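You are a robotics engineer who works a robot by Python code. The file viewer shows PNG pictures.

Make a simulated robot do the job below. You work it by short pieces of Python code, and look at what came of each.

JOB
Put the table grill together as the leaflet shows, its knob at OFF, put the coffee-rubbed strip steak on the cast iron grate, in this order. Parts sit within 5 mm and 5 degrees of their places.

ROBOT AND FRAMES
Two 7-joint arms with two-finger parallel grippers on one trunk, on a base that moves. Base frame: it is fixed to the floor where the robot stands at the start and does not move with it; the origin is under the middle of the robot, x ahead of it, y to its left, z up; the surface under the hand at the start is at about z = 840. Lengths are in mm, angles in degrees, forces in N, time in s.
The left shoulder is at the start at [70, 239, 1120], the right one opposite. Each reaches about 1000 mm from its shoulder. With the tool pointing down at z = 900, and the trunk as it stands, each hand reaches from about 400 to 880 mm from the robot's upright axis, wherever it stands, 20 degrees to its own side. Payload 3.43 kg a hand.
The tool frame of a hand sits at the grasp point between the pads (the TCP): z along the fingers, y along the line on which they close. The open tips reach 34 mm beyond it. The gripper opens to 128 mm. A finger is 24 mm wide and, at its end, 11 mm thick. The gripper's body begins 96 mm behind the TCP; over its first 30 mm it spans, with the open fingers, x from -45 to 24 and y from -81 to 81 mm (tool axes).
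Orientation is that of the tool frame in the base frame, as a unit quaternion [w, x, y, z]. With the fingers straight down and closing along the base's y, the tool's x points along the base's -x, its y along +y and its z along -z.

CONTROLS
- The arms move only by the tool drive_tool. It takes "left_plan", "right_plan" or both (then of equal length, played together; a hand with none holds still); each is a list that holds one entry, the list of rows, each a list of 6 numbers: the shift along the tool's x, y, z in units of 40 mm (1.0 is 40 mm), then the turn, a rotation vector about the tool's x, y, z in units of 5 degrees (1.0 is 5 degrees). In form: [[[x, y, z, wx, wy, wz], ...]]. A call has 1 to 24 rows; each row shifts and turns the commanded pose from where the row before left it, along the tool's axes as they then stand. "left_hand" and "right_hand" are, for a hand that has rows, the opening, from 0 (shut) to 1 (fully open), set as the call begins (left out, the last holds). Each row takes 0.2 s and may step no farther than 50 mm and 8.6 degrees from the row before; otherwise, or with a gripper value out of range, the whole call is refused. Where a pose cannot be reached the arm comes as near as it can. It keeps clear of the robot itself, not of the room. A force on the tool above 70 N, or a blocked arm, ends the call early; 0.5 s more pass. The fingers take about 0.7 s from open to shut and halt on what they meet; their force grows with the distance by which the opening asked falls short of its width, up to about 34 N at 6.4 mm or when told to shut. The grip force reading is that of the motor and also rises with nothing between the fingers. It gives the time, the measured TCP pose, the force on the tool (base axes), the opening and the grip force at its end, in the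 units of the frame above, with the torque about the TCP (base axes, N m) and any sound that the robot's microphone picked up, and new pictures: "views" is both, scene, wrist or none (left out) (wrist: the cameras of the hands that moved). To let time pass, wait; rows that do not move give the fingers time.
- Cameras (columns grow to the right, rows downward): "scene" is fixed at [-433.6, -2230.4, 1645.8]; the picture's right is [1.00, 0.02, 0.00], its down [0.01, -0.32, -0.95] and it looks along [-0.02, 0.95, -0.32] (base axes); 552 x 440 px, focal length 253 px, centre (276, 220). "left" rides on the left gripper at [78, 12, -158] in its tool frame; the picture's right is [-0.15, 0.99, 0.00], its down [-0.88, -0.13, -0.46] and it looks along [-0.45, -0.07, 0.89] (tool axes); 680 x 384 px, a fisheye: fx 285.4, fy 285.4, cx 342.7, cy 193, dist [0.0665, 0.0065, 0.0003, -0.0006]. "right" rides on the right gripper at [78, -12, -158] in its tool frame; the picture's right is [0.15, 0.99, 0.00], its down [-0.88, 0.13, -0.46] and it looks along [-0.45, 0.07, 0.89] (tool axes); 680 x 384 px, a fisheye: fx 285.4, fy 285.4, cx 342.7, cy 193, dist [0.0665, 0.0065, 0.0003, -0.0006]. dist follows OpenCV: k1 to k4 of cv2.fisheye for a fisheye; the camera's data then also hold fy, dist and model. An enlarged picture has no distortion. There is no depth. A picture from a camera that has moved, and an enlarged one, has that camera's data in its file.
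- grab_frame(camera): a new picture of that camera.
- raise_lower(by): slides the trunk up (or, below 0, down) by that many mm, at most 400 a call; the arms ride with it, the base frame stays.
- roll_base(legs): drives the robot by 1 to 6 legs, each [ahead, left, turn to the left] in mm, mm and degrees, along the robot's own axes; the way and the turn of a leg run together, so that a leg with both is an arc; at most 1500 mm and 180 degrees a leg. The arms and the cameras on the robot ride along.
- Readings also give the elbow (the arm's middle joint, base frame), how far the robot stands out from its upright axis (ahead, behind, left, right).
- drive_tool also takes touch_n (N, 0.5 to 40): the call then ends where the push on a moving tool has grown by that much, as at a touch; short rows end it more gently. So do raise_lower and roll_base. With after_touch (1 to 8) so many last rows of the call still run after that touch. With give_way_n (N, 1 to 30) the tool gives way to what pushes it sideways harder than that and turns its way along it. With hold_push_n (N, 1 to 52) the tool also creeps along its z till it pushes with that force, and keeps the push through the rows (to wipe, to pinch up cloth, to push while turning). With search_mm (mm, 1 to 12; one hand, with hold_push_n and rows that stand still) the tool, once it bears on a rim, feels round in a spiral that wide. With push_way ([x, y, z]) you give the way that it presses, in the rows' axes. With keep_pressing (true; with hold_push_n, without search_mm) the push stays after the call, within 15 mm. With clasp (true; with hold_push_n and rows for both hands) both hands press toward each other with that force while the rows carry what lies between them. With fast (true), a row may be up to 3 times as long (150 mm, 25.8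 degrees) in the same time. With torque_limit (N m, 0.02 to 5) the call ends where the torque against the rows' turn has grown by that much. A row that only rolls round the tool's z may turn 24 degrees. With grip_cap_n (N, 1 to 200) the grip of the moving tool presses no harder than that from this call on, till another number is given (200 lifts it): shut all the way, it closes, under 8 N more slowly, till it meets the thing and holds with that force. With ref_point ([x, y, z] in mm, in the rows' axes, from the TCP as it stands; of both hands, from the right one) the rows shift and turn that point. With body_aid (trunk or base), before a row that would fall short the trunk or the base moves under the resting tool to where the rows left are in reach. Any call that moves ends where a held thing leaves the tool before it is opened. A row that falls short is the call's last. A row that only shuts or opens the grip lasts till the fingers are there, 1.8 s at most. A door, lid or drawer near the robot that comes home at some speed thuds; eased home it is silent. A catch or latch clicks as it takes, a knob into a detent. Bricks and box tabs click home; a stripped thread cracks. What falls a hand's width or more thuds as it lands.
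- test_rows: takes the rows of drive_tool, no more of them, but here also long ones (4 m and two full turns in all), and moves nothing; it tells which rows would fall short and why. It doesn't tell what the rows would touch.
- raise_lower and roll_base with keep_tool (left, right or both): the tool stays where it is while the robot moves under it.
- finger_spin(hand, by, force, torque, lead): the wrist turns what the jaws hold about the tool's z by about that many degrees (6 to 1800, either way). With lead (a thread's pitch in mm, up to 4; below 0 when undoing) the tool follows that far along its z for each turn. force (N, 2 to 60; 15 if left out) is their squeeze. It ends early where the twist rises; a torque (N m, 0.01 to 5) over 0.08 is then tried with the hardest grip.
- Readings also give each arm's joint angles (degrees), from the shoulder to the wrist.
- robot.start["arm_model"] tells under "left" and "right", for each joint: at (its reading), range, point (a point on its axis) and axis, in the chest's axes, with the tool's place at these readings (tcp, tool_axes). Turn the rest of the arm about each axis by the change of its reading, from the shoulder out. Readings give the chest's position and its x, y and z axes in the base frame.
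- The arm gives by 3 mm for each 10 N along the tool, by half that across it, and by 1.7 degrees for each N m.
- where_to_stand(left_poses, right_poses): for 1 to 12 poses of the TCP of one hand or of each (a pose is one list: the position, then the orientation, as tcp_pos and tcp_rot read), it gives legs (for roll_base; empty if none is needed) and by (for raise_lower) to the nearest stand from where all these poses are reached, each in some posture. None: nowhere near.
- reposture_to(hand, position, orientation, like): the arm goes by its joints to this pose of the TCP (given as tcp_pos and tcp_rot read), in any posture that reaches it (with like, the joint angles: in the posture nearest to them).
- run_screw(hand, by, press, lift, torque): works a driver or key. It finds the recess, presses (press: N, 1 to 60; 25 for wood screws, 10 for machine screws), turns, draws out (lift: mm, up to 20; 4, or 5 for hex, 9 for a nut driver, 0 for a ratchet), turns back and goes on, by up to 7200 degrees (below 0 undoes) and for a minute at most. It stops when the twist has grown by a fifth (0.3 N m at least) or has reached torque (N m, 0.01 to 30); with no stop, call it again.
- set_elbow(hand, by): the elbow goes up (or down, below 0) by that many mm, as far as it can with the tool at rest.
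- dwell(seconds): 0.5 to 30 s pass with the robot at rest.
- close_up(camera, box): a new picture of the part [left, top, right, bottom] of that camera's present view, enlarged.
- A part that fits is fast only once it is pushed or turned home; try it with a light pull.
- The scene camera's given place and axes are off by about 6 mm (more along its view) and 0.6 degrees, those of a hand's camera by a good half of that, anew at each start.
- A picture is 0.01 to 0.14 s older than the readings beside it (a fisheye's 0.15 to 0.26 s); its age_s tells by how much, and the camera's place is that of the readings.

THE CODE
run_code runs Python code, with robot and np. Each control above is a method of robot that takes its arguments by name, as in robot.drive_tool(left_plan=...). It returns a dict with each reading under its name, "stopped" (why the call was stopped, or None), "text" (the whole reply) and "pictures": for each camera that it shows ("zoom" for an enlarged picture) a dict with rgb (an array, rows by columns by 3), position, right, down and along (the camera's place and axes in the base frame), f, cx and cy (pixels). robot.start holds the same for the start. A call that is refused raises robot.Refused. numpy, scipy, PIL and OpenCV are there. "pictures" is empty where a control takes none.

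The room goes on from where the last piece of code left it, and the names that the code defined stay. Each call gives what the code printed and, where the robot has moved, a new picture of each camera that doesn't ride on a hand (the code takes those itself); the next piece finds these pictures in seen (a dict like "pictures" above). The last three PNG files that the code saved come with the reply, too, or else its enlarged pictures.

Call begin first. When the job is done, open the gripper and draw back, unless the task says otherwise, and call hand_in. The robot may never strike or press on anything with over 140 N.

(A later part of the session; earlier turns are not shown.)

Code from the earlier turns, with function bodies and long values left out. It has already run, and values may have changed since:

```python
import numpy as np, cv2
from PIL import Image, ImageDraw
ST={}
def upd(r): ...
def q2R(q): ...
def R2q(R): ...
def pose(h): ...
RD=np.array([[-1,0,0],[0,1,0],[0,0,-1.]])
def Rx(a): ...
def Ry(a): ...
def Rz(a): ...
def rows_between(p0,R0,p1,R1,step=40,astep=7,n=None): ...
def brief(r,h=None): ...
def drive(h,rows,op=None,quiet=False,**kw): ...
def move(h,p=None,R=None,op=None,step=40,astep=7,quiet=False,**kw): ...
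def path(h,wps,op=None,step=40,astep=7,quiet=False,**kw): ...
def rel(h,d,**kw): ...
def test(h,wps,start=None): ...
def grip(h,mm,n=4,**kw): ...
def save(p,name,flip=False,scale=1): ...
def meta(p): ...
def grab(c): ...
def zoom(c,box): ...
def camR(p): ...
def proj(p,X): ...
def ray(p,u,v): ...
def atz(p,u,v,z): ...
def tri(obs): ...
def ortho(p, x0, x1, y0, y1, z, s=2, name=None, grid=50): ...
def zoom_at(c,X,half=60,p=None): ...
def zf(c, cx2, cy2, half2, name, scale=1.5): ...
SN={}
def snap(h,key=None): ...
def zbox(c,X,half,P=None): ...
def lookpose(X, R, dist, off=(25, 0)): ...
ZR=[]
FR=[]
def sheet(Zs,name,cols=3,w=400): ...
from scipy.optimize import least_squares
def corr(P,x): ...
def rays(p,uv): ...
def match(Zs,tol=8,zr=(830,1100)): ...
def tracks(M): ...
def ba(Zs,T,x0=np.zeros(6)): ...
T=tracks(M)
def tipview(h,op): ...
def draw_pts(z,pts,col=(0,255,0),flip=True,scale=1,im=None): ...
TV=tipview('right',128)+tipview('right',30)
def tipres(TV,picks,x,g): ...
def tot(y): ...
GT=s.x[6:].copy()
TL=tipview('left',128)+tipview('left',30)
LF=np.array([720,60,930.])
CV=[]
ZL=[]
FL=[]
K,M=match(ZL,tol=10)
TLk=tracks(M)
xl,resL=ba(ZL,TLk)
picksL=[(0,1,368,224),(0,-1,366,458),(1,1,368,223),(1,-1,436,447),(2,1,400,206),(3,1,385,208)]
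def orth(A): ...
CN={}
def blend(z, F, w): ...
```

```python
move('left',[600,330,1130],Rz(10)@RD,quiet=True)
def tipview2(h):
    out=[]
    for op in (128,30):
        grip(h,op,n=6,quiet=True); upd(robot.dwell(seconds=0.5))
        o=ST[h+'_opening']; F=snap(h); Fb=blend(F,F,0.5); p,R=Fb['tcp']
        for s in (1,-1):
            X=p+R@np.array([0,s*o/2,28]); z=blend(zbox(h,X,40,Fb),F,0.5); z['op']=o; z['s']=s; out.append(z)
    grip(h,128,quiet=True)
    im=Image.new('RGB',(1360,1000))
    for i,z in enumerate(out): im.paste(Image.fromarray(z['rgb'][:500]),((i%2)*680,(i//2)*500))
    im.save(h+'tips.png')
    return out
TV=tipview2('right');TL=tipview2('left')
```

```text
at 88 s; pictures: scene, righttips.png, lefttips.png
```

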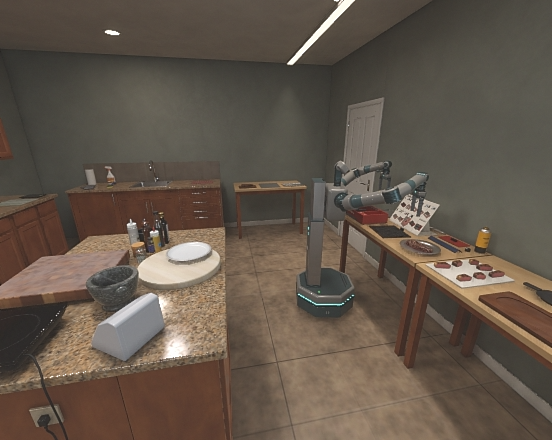

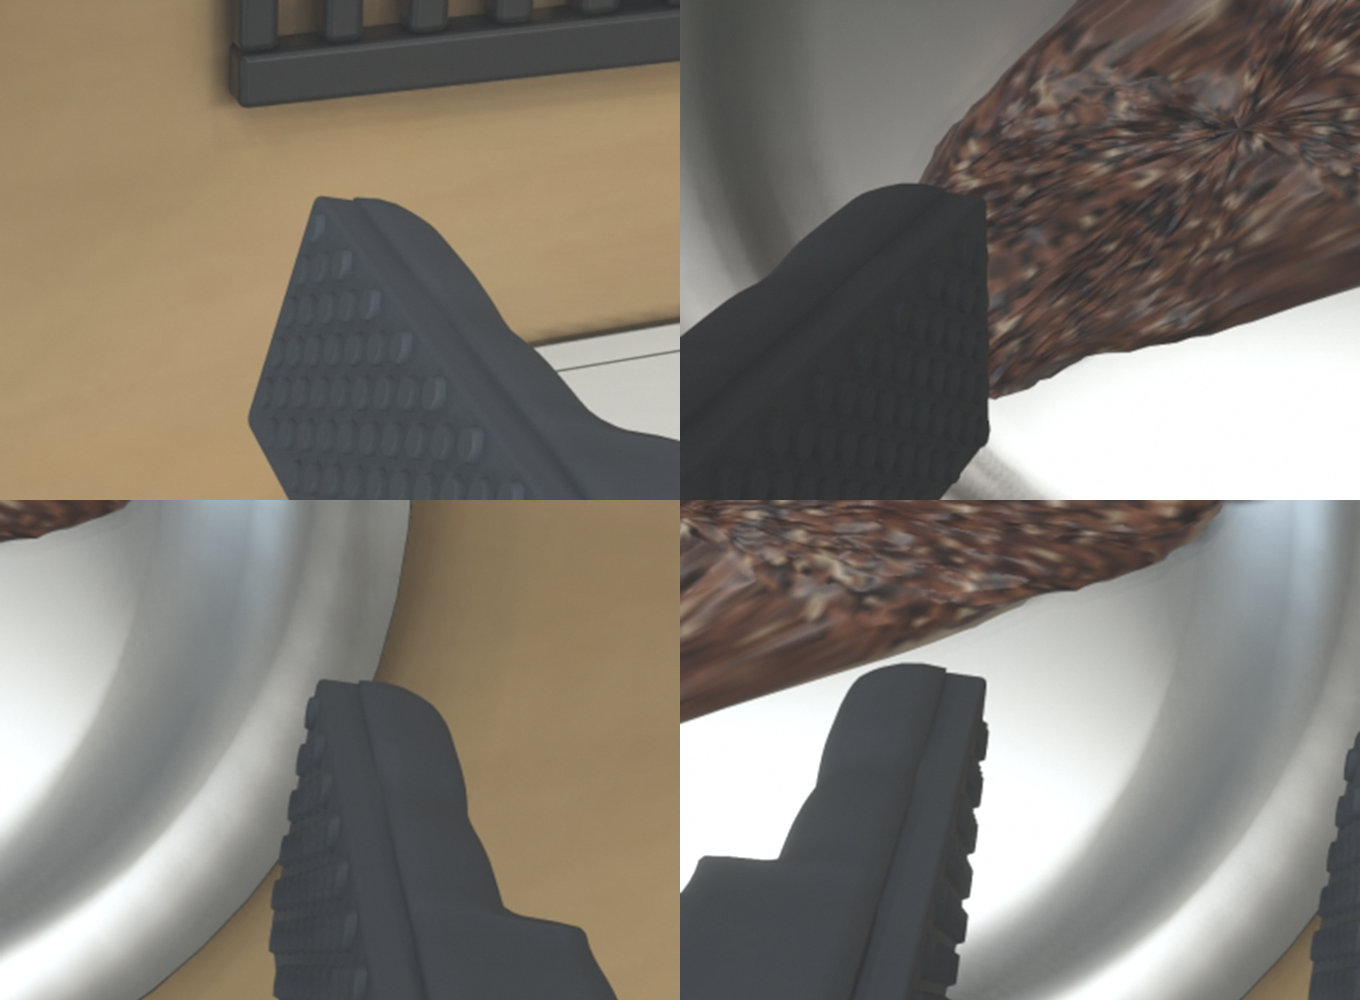

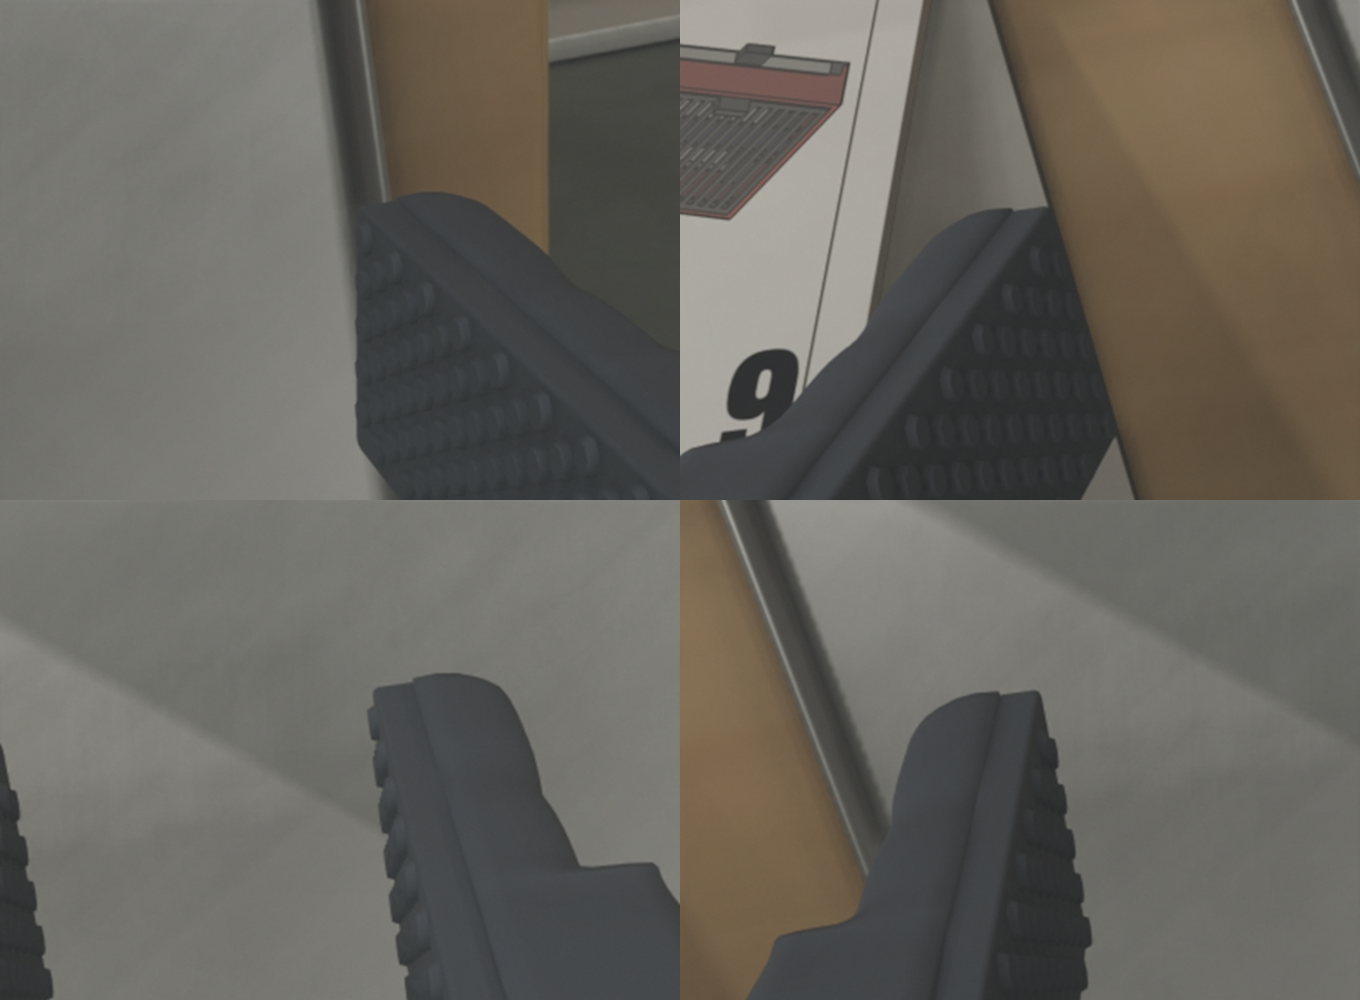

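```python
picksR=[(0,1,318,197),(0,-1,248,419),(1,1,306,198),(1,-1,309,438),(2,1,319,180),(3,1,306,179)]
picksL=[(0,1,360,208),(0,-1,358,442),(1,1,367,207),(1,-1,435,432),(2,1,374,189),(3,1,358,190)]
ZRb=[blend(z,f,0.5) for z,f in zip(ZR,FR)];ZLb=[blend(z,f,0.5) for z,f in zip(ZL,FL)]
def inl(Zb,Tk):
    xx,rr=ba(Zb,Tk); X,e,vi=rr(xx,True); ti=np.array([n for n,t in enumerate(Tk) for k in t])
    bad=set(ti[np.linalg.norm(e,axis=1)>1.5]); T2=[t for n,t in enumerate(Tk) if n not in bad]
    xx,rr=ba(Zb,T2); return xx,rr,sum(len(t) for t in T2)
xr,rR,nR=inl(ZRb,T); xl,rL,nL=inl(ZLb,TLk)
def tot(y):
    g=y[12:]
    return np.concatenate([rR(y[:6])[:-6]/0.45*np.sqrt(9/nR),rL(y[6:12])[:-6]/0.45*np.sqrt(8/nL),tipres(TV,picksR,y[:6],g)/0.2,tipres(TL,picksL,y[6:12],g)/0.2,[(g[0]-11.5)/1,(g[1]-0.5)/0.7,(g[2]-34)/0.7],y[:3]/4,y[3:6]/0.4,y[6:9]/4,y[9:12]/0.4])
s=least_squares(tot,np.r_[xr,xl,11.5,0.5,34]); y=s.x; print(np.round(y,2)); print(np.round(np.sqrt(np.diag(np.linalg.inv(s.jac.T@s.jac))),2))
print(np.round(tipres(TV,picksR,y[:6],y[12:]).reshape(-1,3),2));print(np.round(tipres(TL,picksL,y[6:12],y[12:]).reshape(-1,3),2))
print(np.median(np.linalg.norm(rR(y[:6],True)[1],axis=1)),np.median(np.linalg.norm(rL(y[6:12],True)[1],axis=1)))
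CAL={'right':y[:6].copy(),'left':y[6:12].copy()}
def look(h,key=None):
    F=snap(h); Q=corr(blend(F,F,0.5),CAL[h]); Q['raw']=F
    if key: SN[key]=Q
    return Q
def lz(F,X,half,key=None):
    h=F['hand']; z=zbox(h,X,half,F); z['tcp']=F['raw']['tcp']; Q=corr(blend(z,F['raw'],0.5),CAL[h])
    if key: SN[key]=Q
    return Q
```

```text
[-0.23  2.96  3.36 -0.37 -0.31 -0.11 -1.3  -3.04  1.35  0.18  0.35  0.21
 11.65  0.83 34.14]
[0.44 0.38 0.71 0.08 0.09 0.09 0.43 0.36 0.69 0.07 0.08 0.09 0.07 0.12
 0.6 ]
[[ 0.06 -0.11  0.06]
 [-0.08 -0.02 -0.03]
 [-0.04 -0.02 -0.02]
 [ 0.03 -0.1  -0.01]
 [ 0.04  0.12  0.02]
 [ 0.02  0.08  0.02]]
[[ 0.06  0.03  0.03]
 [-0.17  0.14 -0.1 ]
 [-0.04 -0.03 -0.02]
 [ 0.22  0.05  0.13]
 [ 0.02 -0.14 -0.03]
 [-0.09  0.06 -0.06]]
0.3592667676402914 0.505455697425027
at 88 s; pictures: none, as the robot has not moved
```

```python
move('left',[660,370,1100],Rz(15)@RD,quiet=True); upd(robot.dwell(seconds=0.5))
F=look('left','t1'); save(F,'l.png',flip=True,scale=2)
z=lz(F,[690,385,850],150,'t1z'); save(z,'a.png',scale=1.5)
```

```text
at 90 s; pictures: scene, l.png, a.png
```

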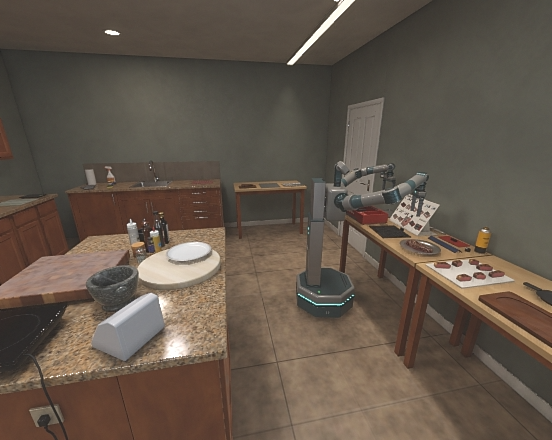

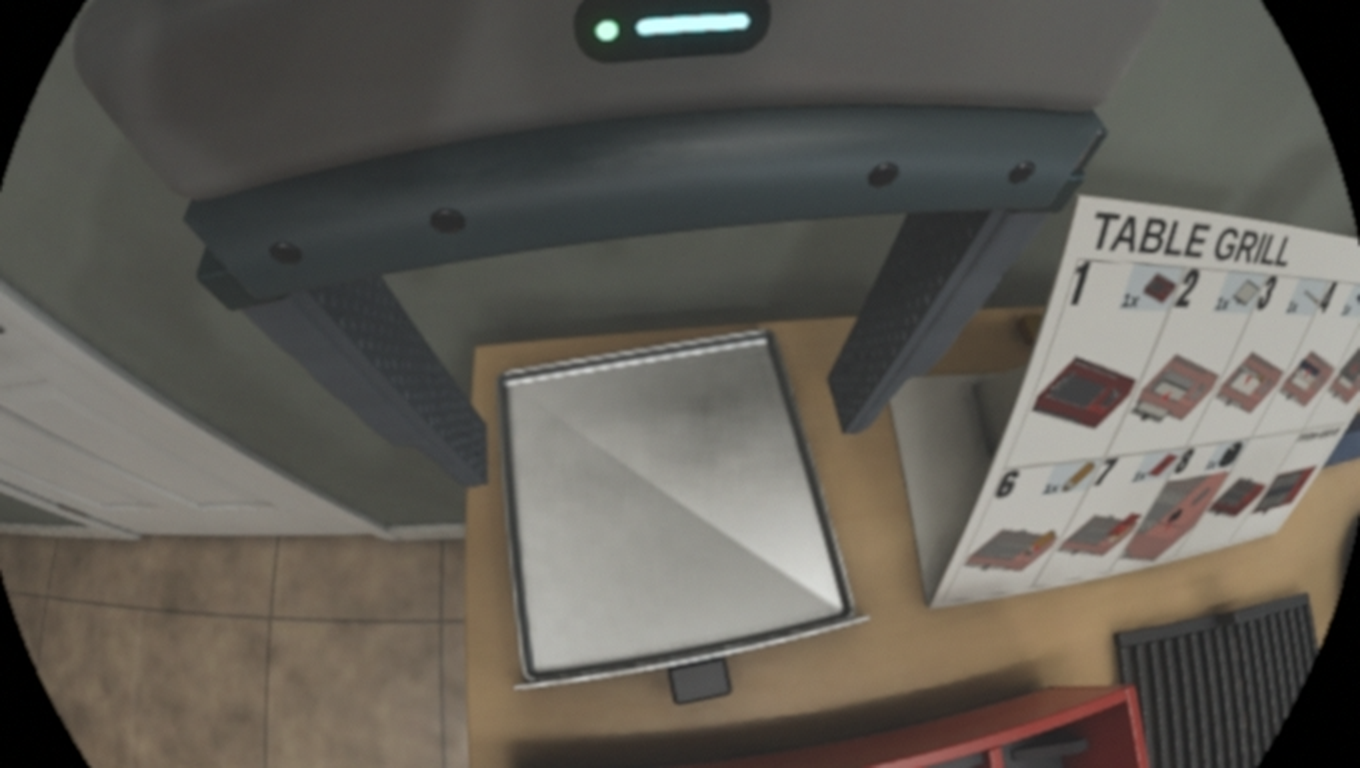

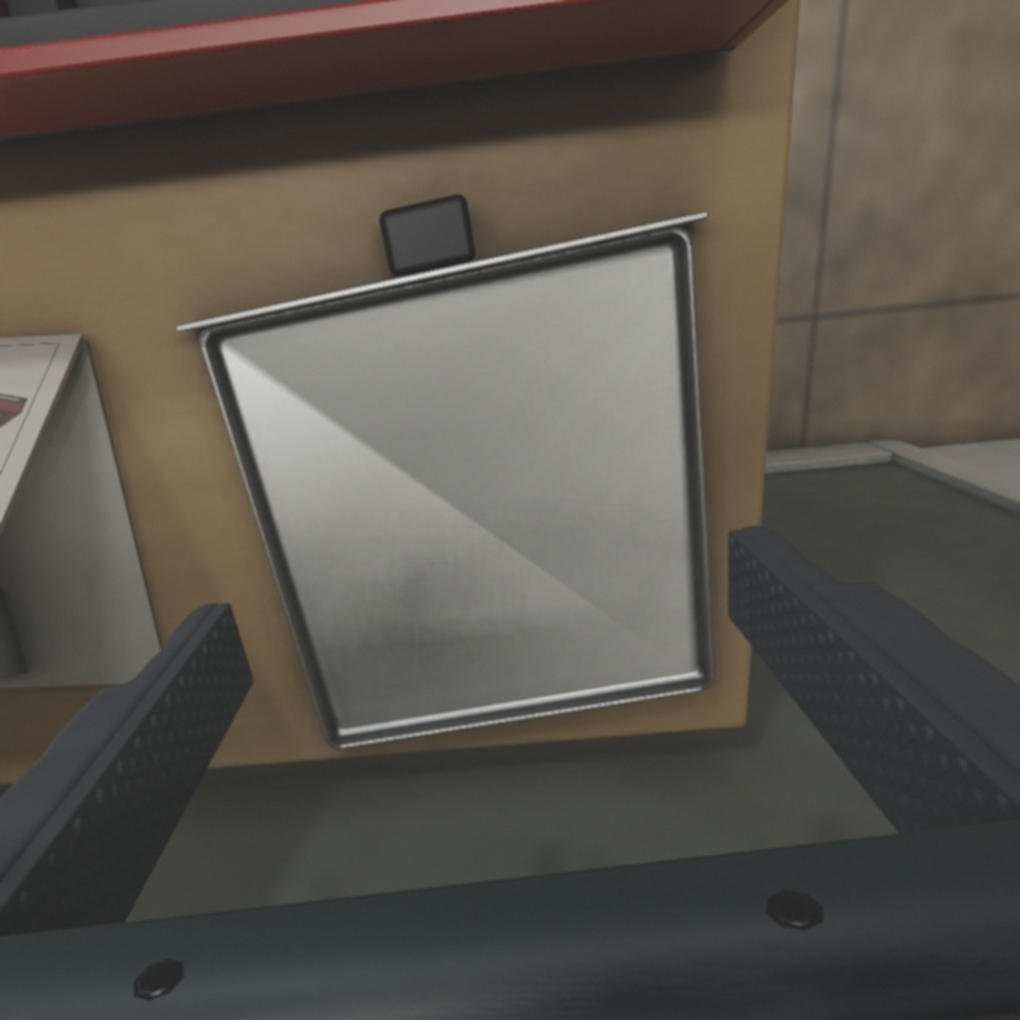

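```python
def disp(Q,scale=1.5,flip=True):
    D=dict(Q); im=np.asarray(Q['rgb']); H,W=im.shape[:2]
    cx,cy=Q['cx'],Q['cy']
    if flip:
        im=im[::-1,::-1]; cx=W-1-cx; cy=H-1-cy
        D['right']=-np.array(Q['right']); D['down']=-np.array(Q['down'])
    im=cv2.resize(np.ascontiguousarray(im),None,fx=scale,fy=scale,interpolation=cv2.INTER_CUBIC)
    D['rgb']=im; D['f']=Q['f']*scale
    if 'fy' in Q: D['fy']=Q['fy']*scale
    D['cx']=(cx+0.5)*scale-0.5; D['cy']=(cy+0.5)*scale-0.5
    return D
def gam(im,g): return (255*(np.asarray(im)/255.)**g).astype(np.uint8)
def show(Q,name,g=1.0,pts=None,lines=None):
    im=Image.fromarray(gam(Q['rgb'],g)); d=ImageDraw.Draw(im)
    for X in (pts if pts is not None else []):
        u,v=proj(Q,X); d.line([u-5,v,u+5,v],fill=(0,255,0)); d.line([u,v-5,u,v+5],fill=(0,255,0))
    for L in (lines or []):
        L=np.array(L,float)
        for a,b in zip(L[:-1],L[1:]):
            uv=proj(Q,a+(b-a)*np.linspace(0,1,12)[:,None]); d.line([tuple(q) for q in uv],fill=(0,255,0))
    im.save(name)
def Z(F,X,half,key,g=0.8,scale=1.5,**kw):
    SN[key]=disp(lz(F,X,half),scale); show(SN[key],key+'.png',g,**kw); return SN[key]
def settle(t=0.4): return upd(robot.dwell(seconds=t))
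SN['t1z']=disp(SN['t1z'],1.5,flip=False)
Z(F,[590,345,855],45,'t1h')
R=Rz(-40)@Ry(-25)@RD; p=lookpose([590,345,855],R,330,(-40,0)); print(p)
test('left',[(p,R)])
R=Rz(100)@Ry(-25)@RD; p=lookpose([590,345,855],R,330,(-40,0)); print(p)
test('left',[(p,R)])
```

```text
[ 560.69830587  369.58704074 1026.94443332]
3 rows: left hand would fall short: row 3 (row 3: joint 7 at its end (1 is at the shoulder); short by 6.0 mm and 3.0 degrees; another posture of the arm reaches the last pose; with body_aid the robot looks for a place from which the rows are in reach)
[ 596.64215482  307.33046814 1026.94443332]
3 rows: every row is in reach
at 90 s; pictures: scene, t1h.png
```

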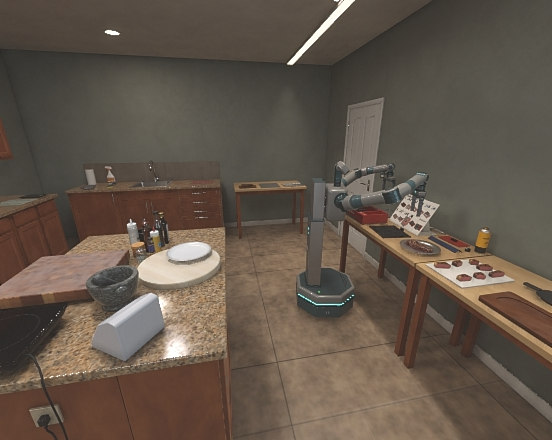

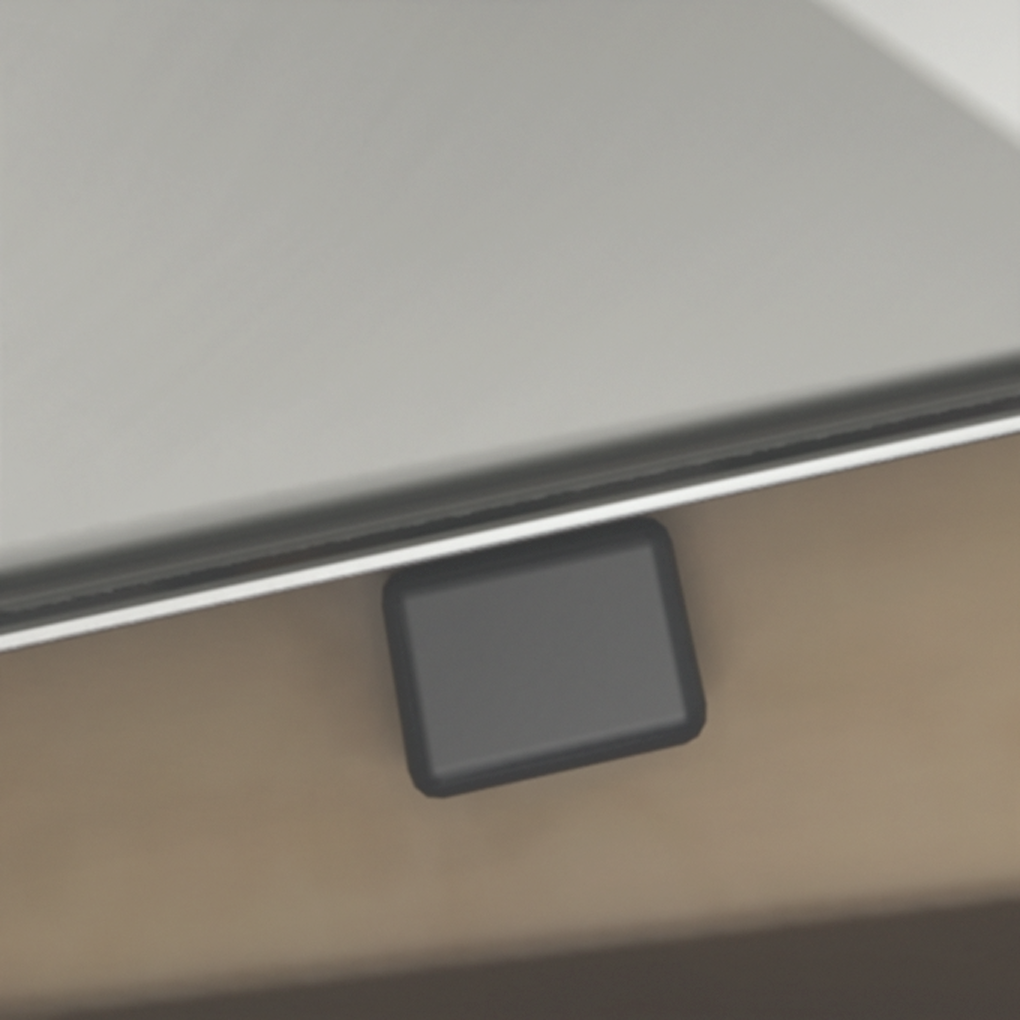

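```python
R=Rz(85)@Ry(-30)@RD; p=lookpose([590,345,855],R,360,(-40,0)); print(p)
move('left',p,R); settle()
F=look('left','t2'); 
Z(F,[640,365,850],170,'t2z');Z(F,[590,345,855],45,'t2h');
```

```text
[ 584.0654753   277.16807229 1048.93713156]
left p [ 583.4  276.3 1050.1] z [ 0.05   0.503 -0.863] y [-0.996  0.091 -0.005] F [0.5, -0.1, 0.4] T [-0.01, 0.02, 0.0] op 128.2 gf 0.1
  >> left joints allow a turn about the tool's z of: [140.0, -210.0]
Traceback (most recent call last):
  File "code26", line 3, in <module>
    move('left',p,R); settle()
                      ~~~~~~^^
  File "code25", line 25, in settle
    def settle(t=0.4): return upd(robot.dwell(seconds=t))
                                  ~~~~~~~~~~~^^^^^^^^^^^
Refused: 0.4 is not a number from 0.5 to 30
at 93 s; pictures: scene
```

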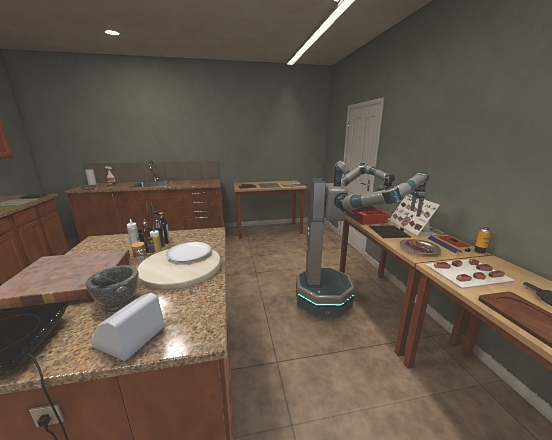

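```python
def settle(t=0.5): return upd(robot.dwell(seconds=t))
settle()
F=look('left','t2'); 
Z(F,[640,365,850],170,'t2z');Z(F,[590,345,855],45,'t2h');
```

```text
at 94 s; pictures: scene, t2z.png, t2h.png
```

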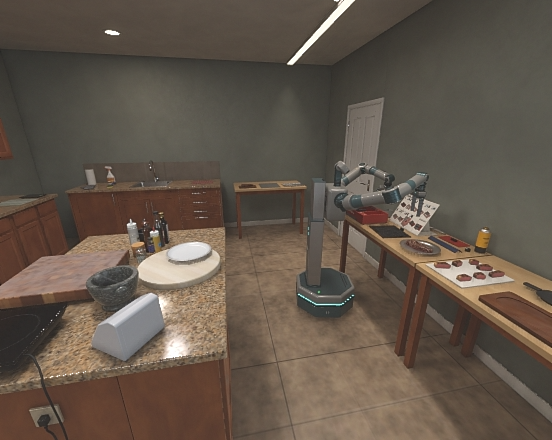

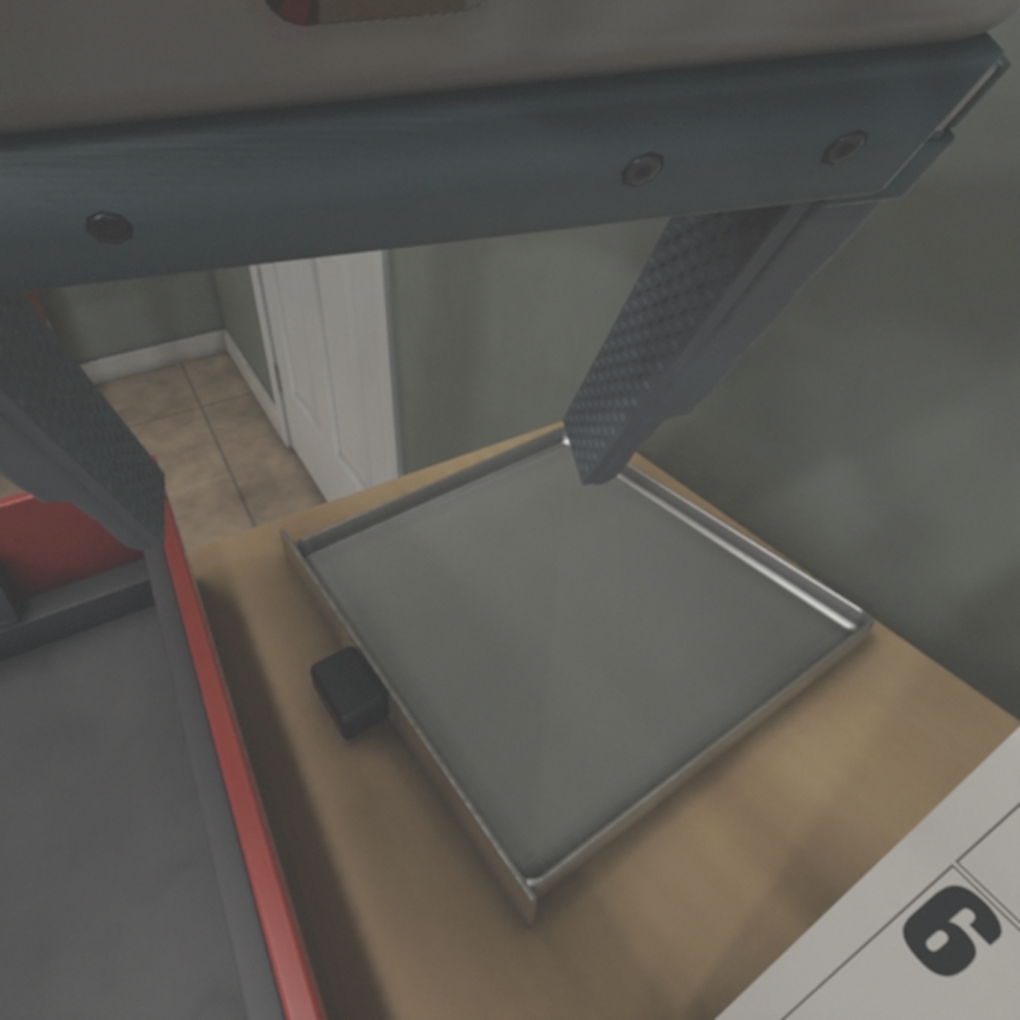

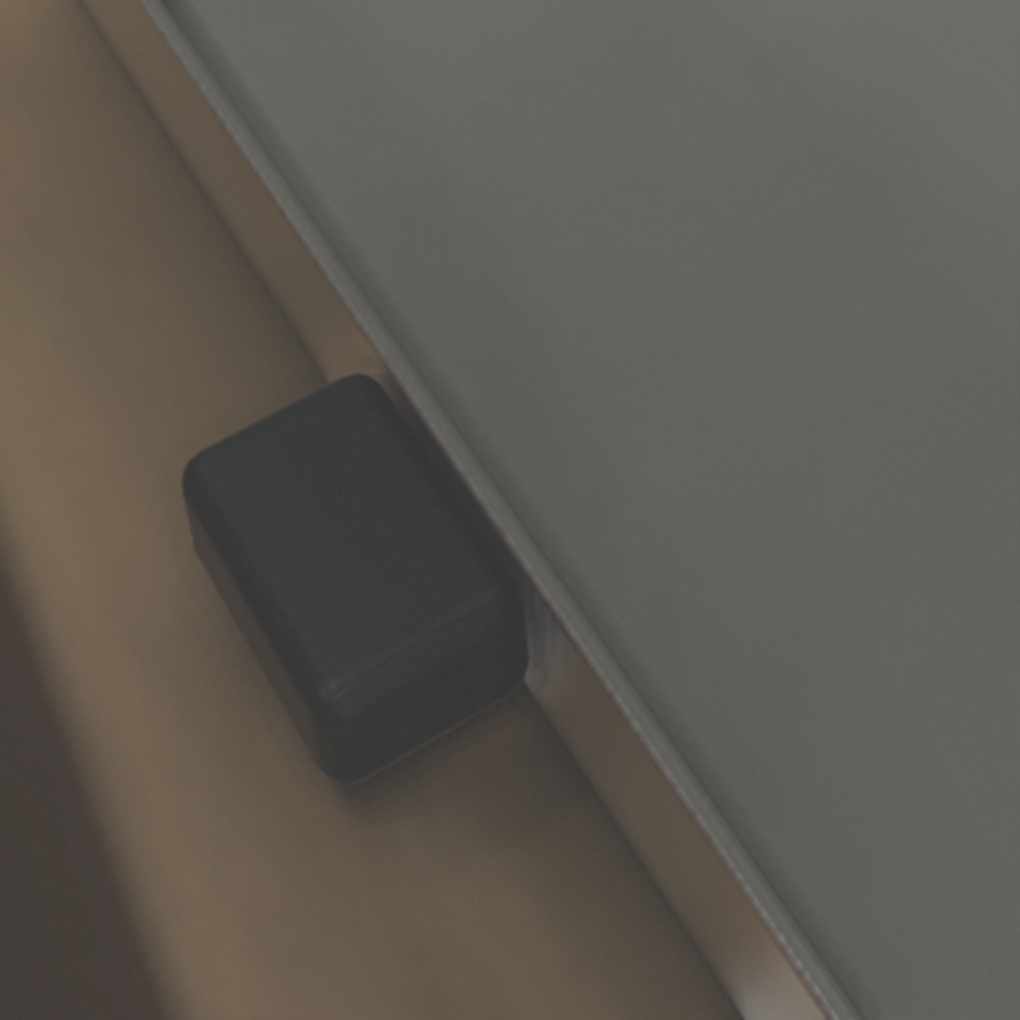

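```python
np.set_printoptions(suppress=True,precision=2)
def T2(name,*obs):
    X,e=tri([(SN[k],u,v) for k,u,v in obs]); print(name,np.round(X,1),e); return X
a=T2('plate right top',('t1z',177,328),('t2z',534,897))
b=T2('plate left top',('t1z',708,214),('t2z',282,531))
c=T2('back right rim',('t1z',335,747),('t2z',872,621))
print(np.linalg.norm(a-b),np.degrees(np.arctan2(-(b-a)[0],(b-a)[1])))
T2('handle front right top',('t1h',688,720),('t2h',333,683))
T2('handle front left top',('t1h',433,779),('t2h',198,470))
T2('handle back left top',('t1h',402,597),('t2h',358,388))
for zt in (836,840,844): print(zt,atz(SN['t2z'],531,924,zt),atz(SN['t2h'],340,783,zt), atz(SN['t1z'],745,724,zt))
for k,u,v in [('t1z',203,338),('t1z',335,747),('t1z',711,686),('t1z',690,234)]: print(atz(SN[k],u,v,c[2]))
for k,u,v in [('t1h',380,572),('t1h',418,803),('t1h',711,734),('t1h',664,511)]: print(atz(SN[k],u,v,855))
```

```text
plate right top [619.4 227.1 865.1] [0.64, 0.64]
plate left top [546.7 459.5 861.2] [0.78, 0.78]
back right rim [848.6 306.8 849.1] [0.81, 0.81]
243.53835220070752 17.37697857427834
handle front right top [563.9 319.1 862.5] [0.4, 0.4]
handle front left top [553.4 351.1 861.1] [0.22, 0.22]
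handle back left top [573.5 357.5 860.9] [0.41, 0.41]
836 [621.25 228.53 836.  ] [563.28 324.03 836.  ] [808.06 558.44 836.  ]
840 [620.48 227.29 840.  ] [563.26 321.56 840.  ] [805.95 556.56 840.  ]
844 [619.7  226.04 844.  ] [563.23 319.08 844.  ] [803.83 554.68 844.  ]
[623.16 234.09 849.14]
[847.61 307.08 849.14]
[778.37 525.35 849.14]
[553.32 456.36 849.14]
[575.52 360.72 855.  ]
[549.77 352.57 855.  ]
[561.89 315.19 855.  ]
[587.25 323.27 855.  ]
at 94 s; pictures: none, as the robot has not moved
```

```python
G0=np.array([410,240,890.])
R=Rz(100)@Ry(-15)@RD; p=lookpose(G0,R,450,(-60,0)); print(p)
move('left',p,R); settle()
F=look('left','g1'); 
Z(F,G0,190,'g1z',g=0.7);Z(F,[385,395,890],50,'g1l',g=0.55);
```

```text
[ 420.1   182.7  1176.71]
left p [ 420.9  184.2 1177.3] z [-0.05  0.25 -0.97] y [-0.98 -0.18  0.  ] F [-0.1, 0.5, -0.5] T [0.01, 0.0, 0.0] op 128.2 gf 0.0
  >> left joints allow a turn about the tool's z of: [170.0, -200.0]
at 97 s; pictures: scene, g1z.png, g1l.png
```

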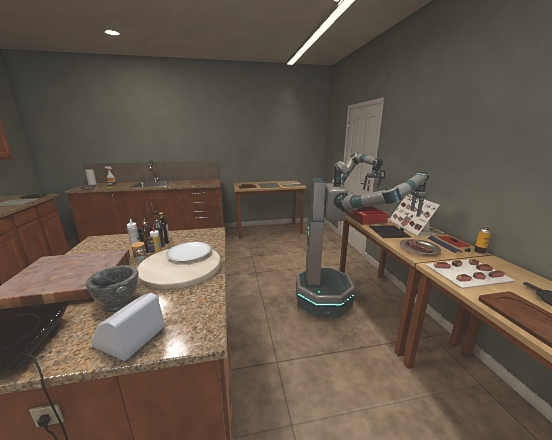

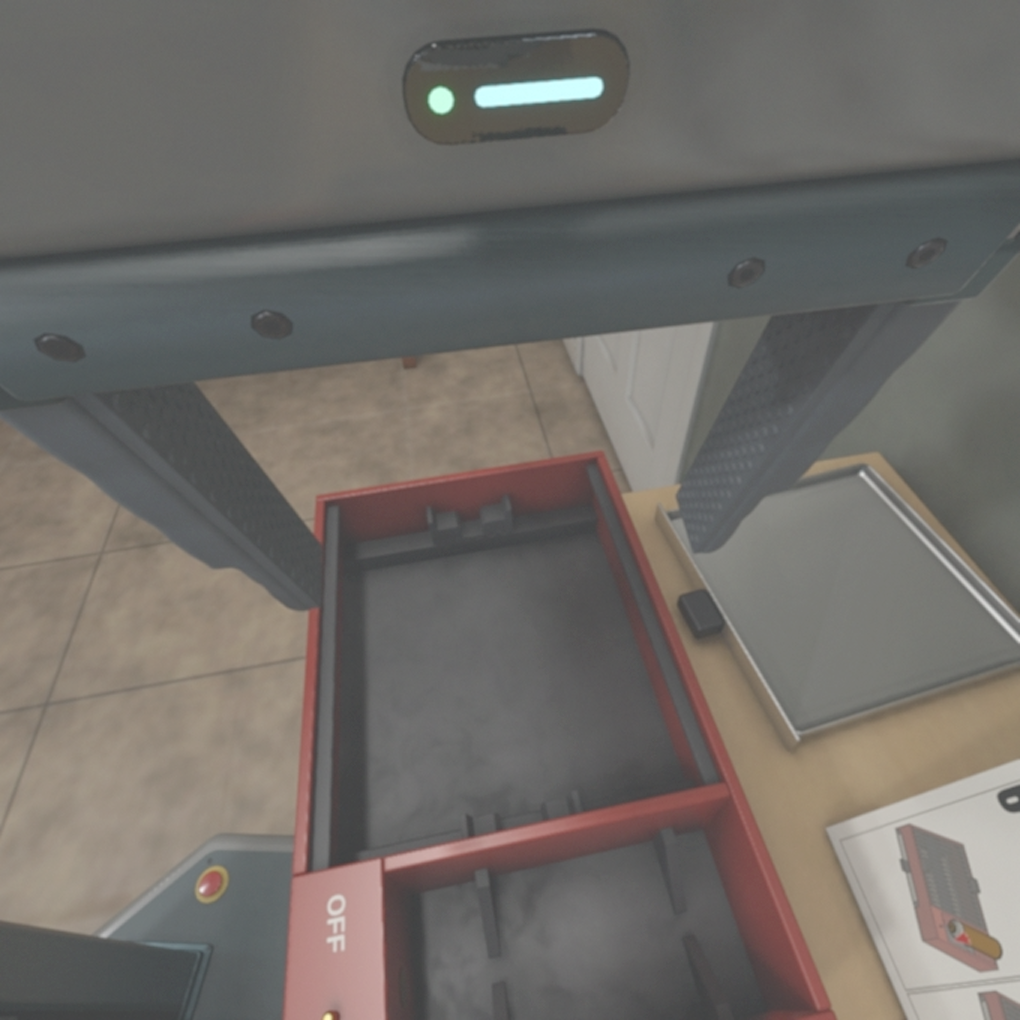

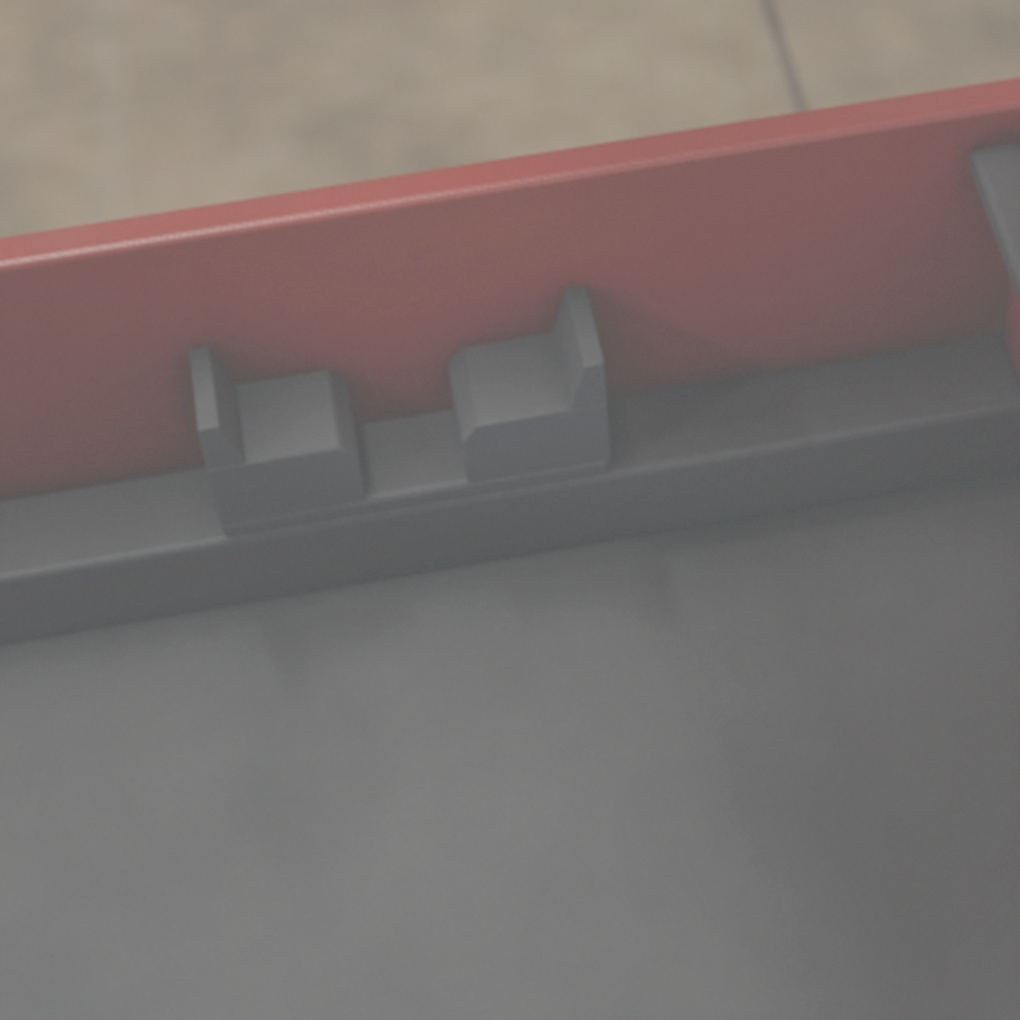

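```python
R=Rz(10)@RD; p=np.array([385,320,1130.])
test('left',[(p,R)])
move('left',p,R); settle()
F=look('left','g2'); 
Z(F,G0,190,'g2z',g=0.7);Z(F,[385,395,890],45,'g2l',g=0.55);Z(F,[430,150,890],45,'g2r',g=0.55);
```

```text
4 rows: every row is in reach
left p [ 383.3  319.7 1129. ] z [ 0.  0. -1.] y [-0.17  0.99  0.  ] F [0.2, -1.0, 0.1] T [0.0, -0.04, 0.0] op 128.2 gf 0.0
  >> left joints allow a turn about the tool's z of: [70.0, -290.0]
at 101 s; pictures: scene, g2z.png, g2l.png, g2r.png
```

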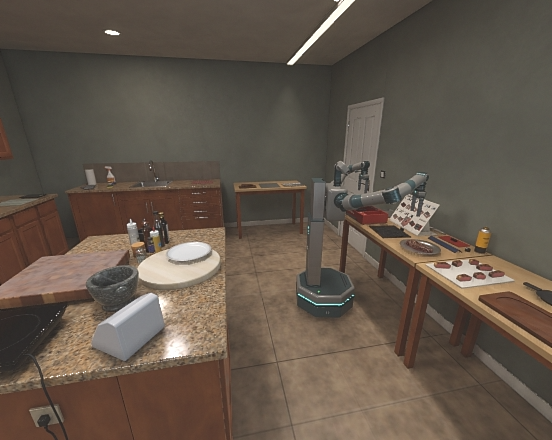

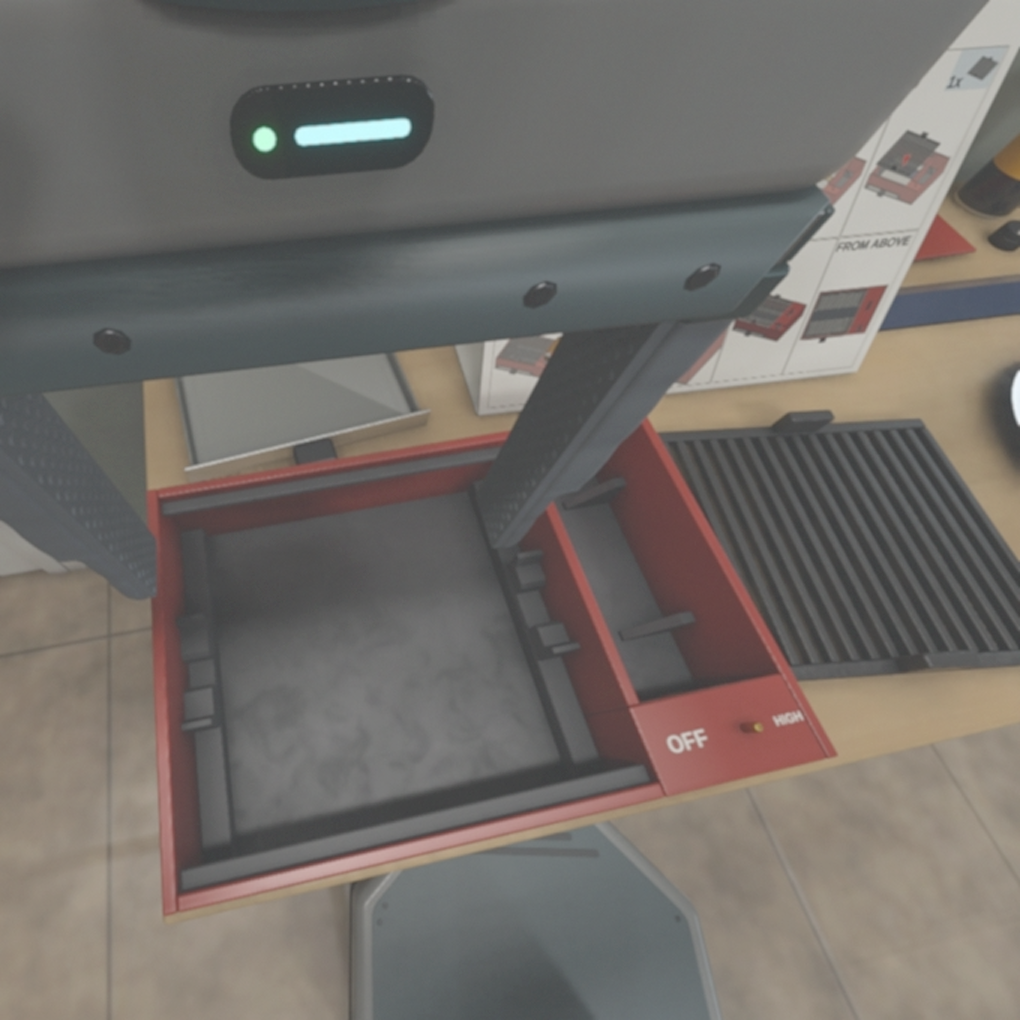

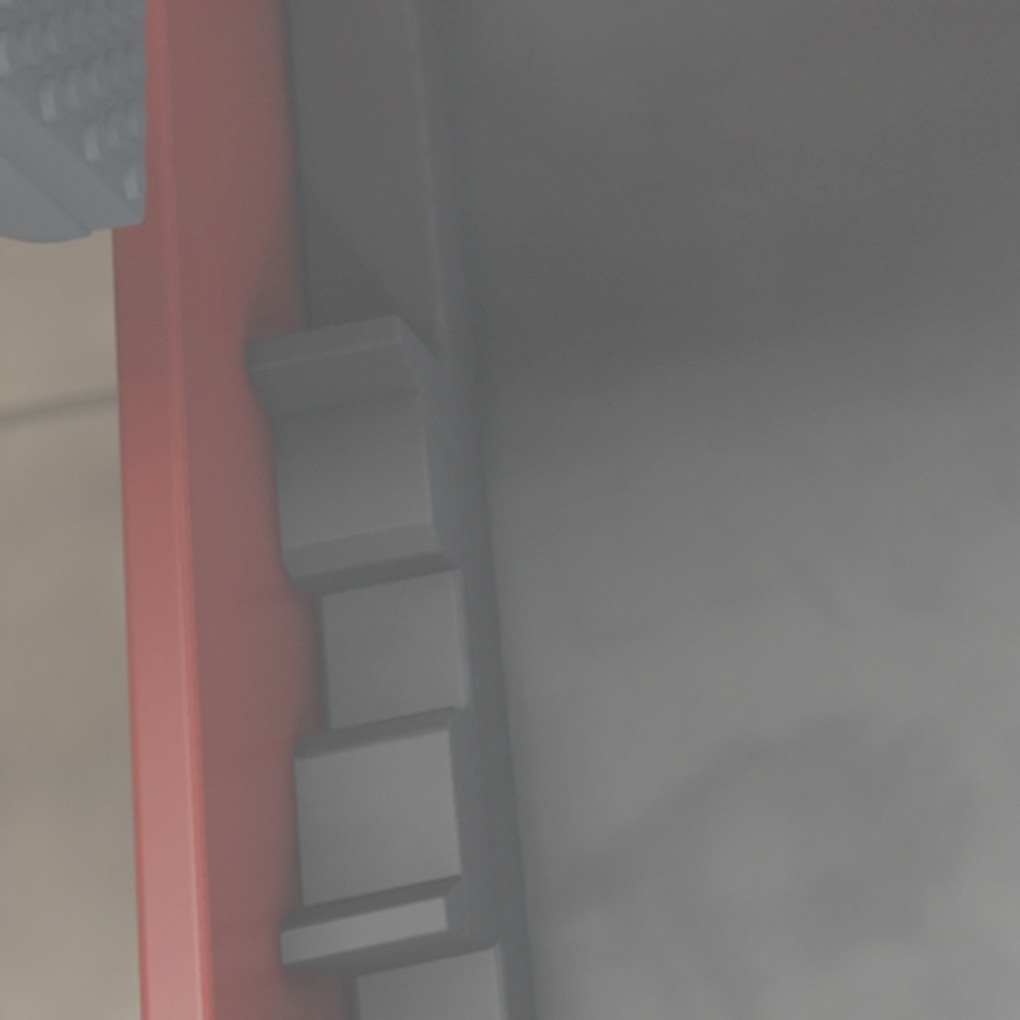

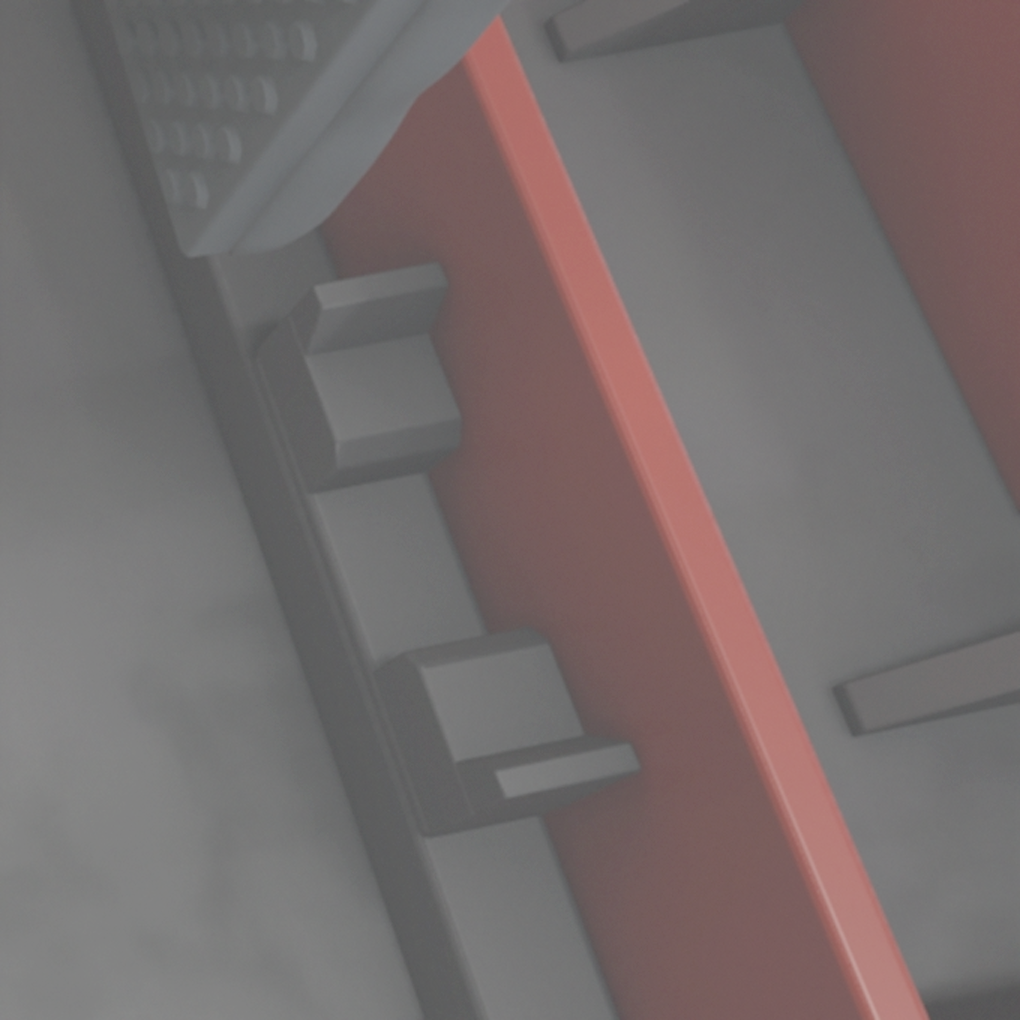

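```python
R=Rz(10)@RD; p=np.array([420,110,1130.])
move('left',p,R); settle()
F=look('left','g3'); 
Z(F,G0,190,'g3z',g=0.7);Z(F,[430,150,890],45,'g3r',g=0.55);Z(F,[440,90,900],110,'g3b',g=0.6);
```

```text
left p [ 423.1  108.4 1130.1] z [-0.  0. -1.] y [-0.17  0.98  0.  ] F [-0.5, 0.4, -1.0] T [0.0, -0.02, 0.0] op 128.2 gf 0.1
  >> left joints allow a turn about the tool's z of: [100.0, -300.0]
at 103 s; pictures: scene, g3z.png, g3r.png, g3b.png
```

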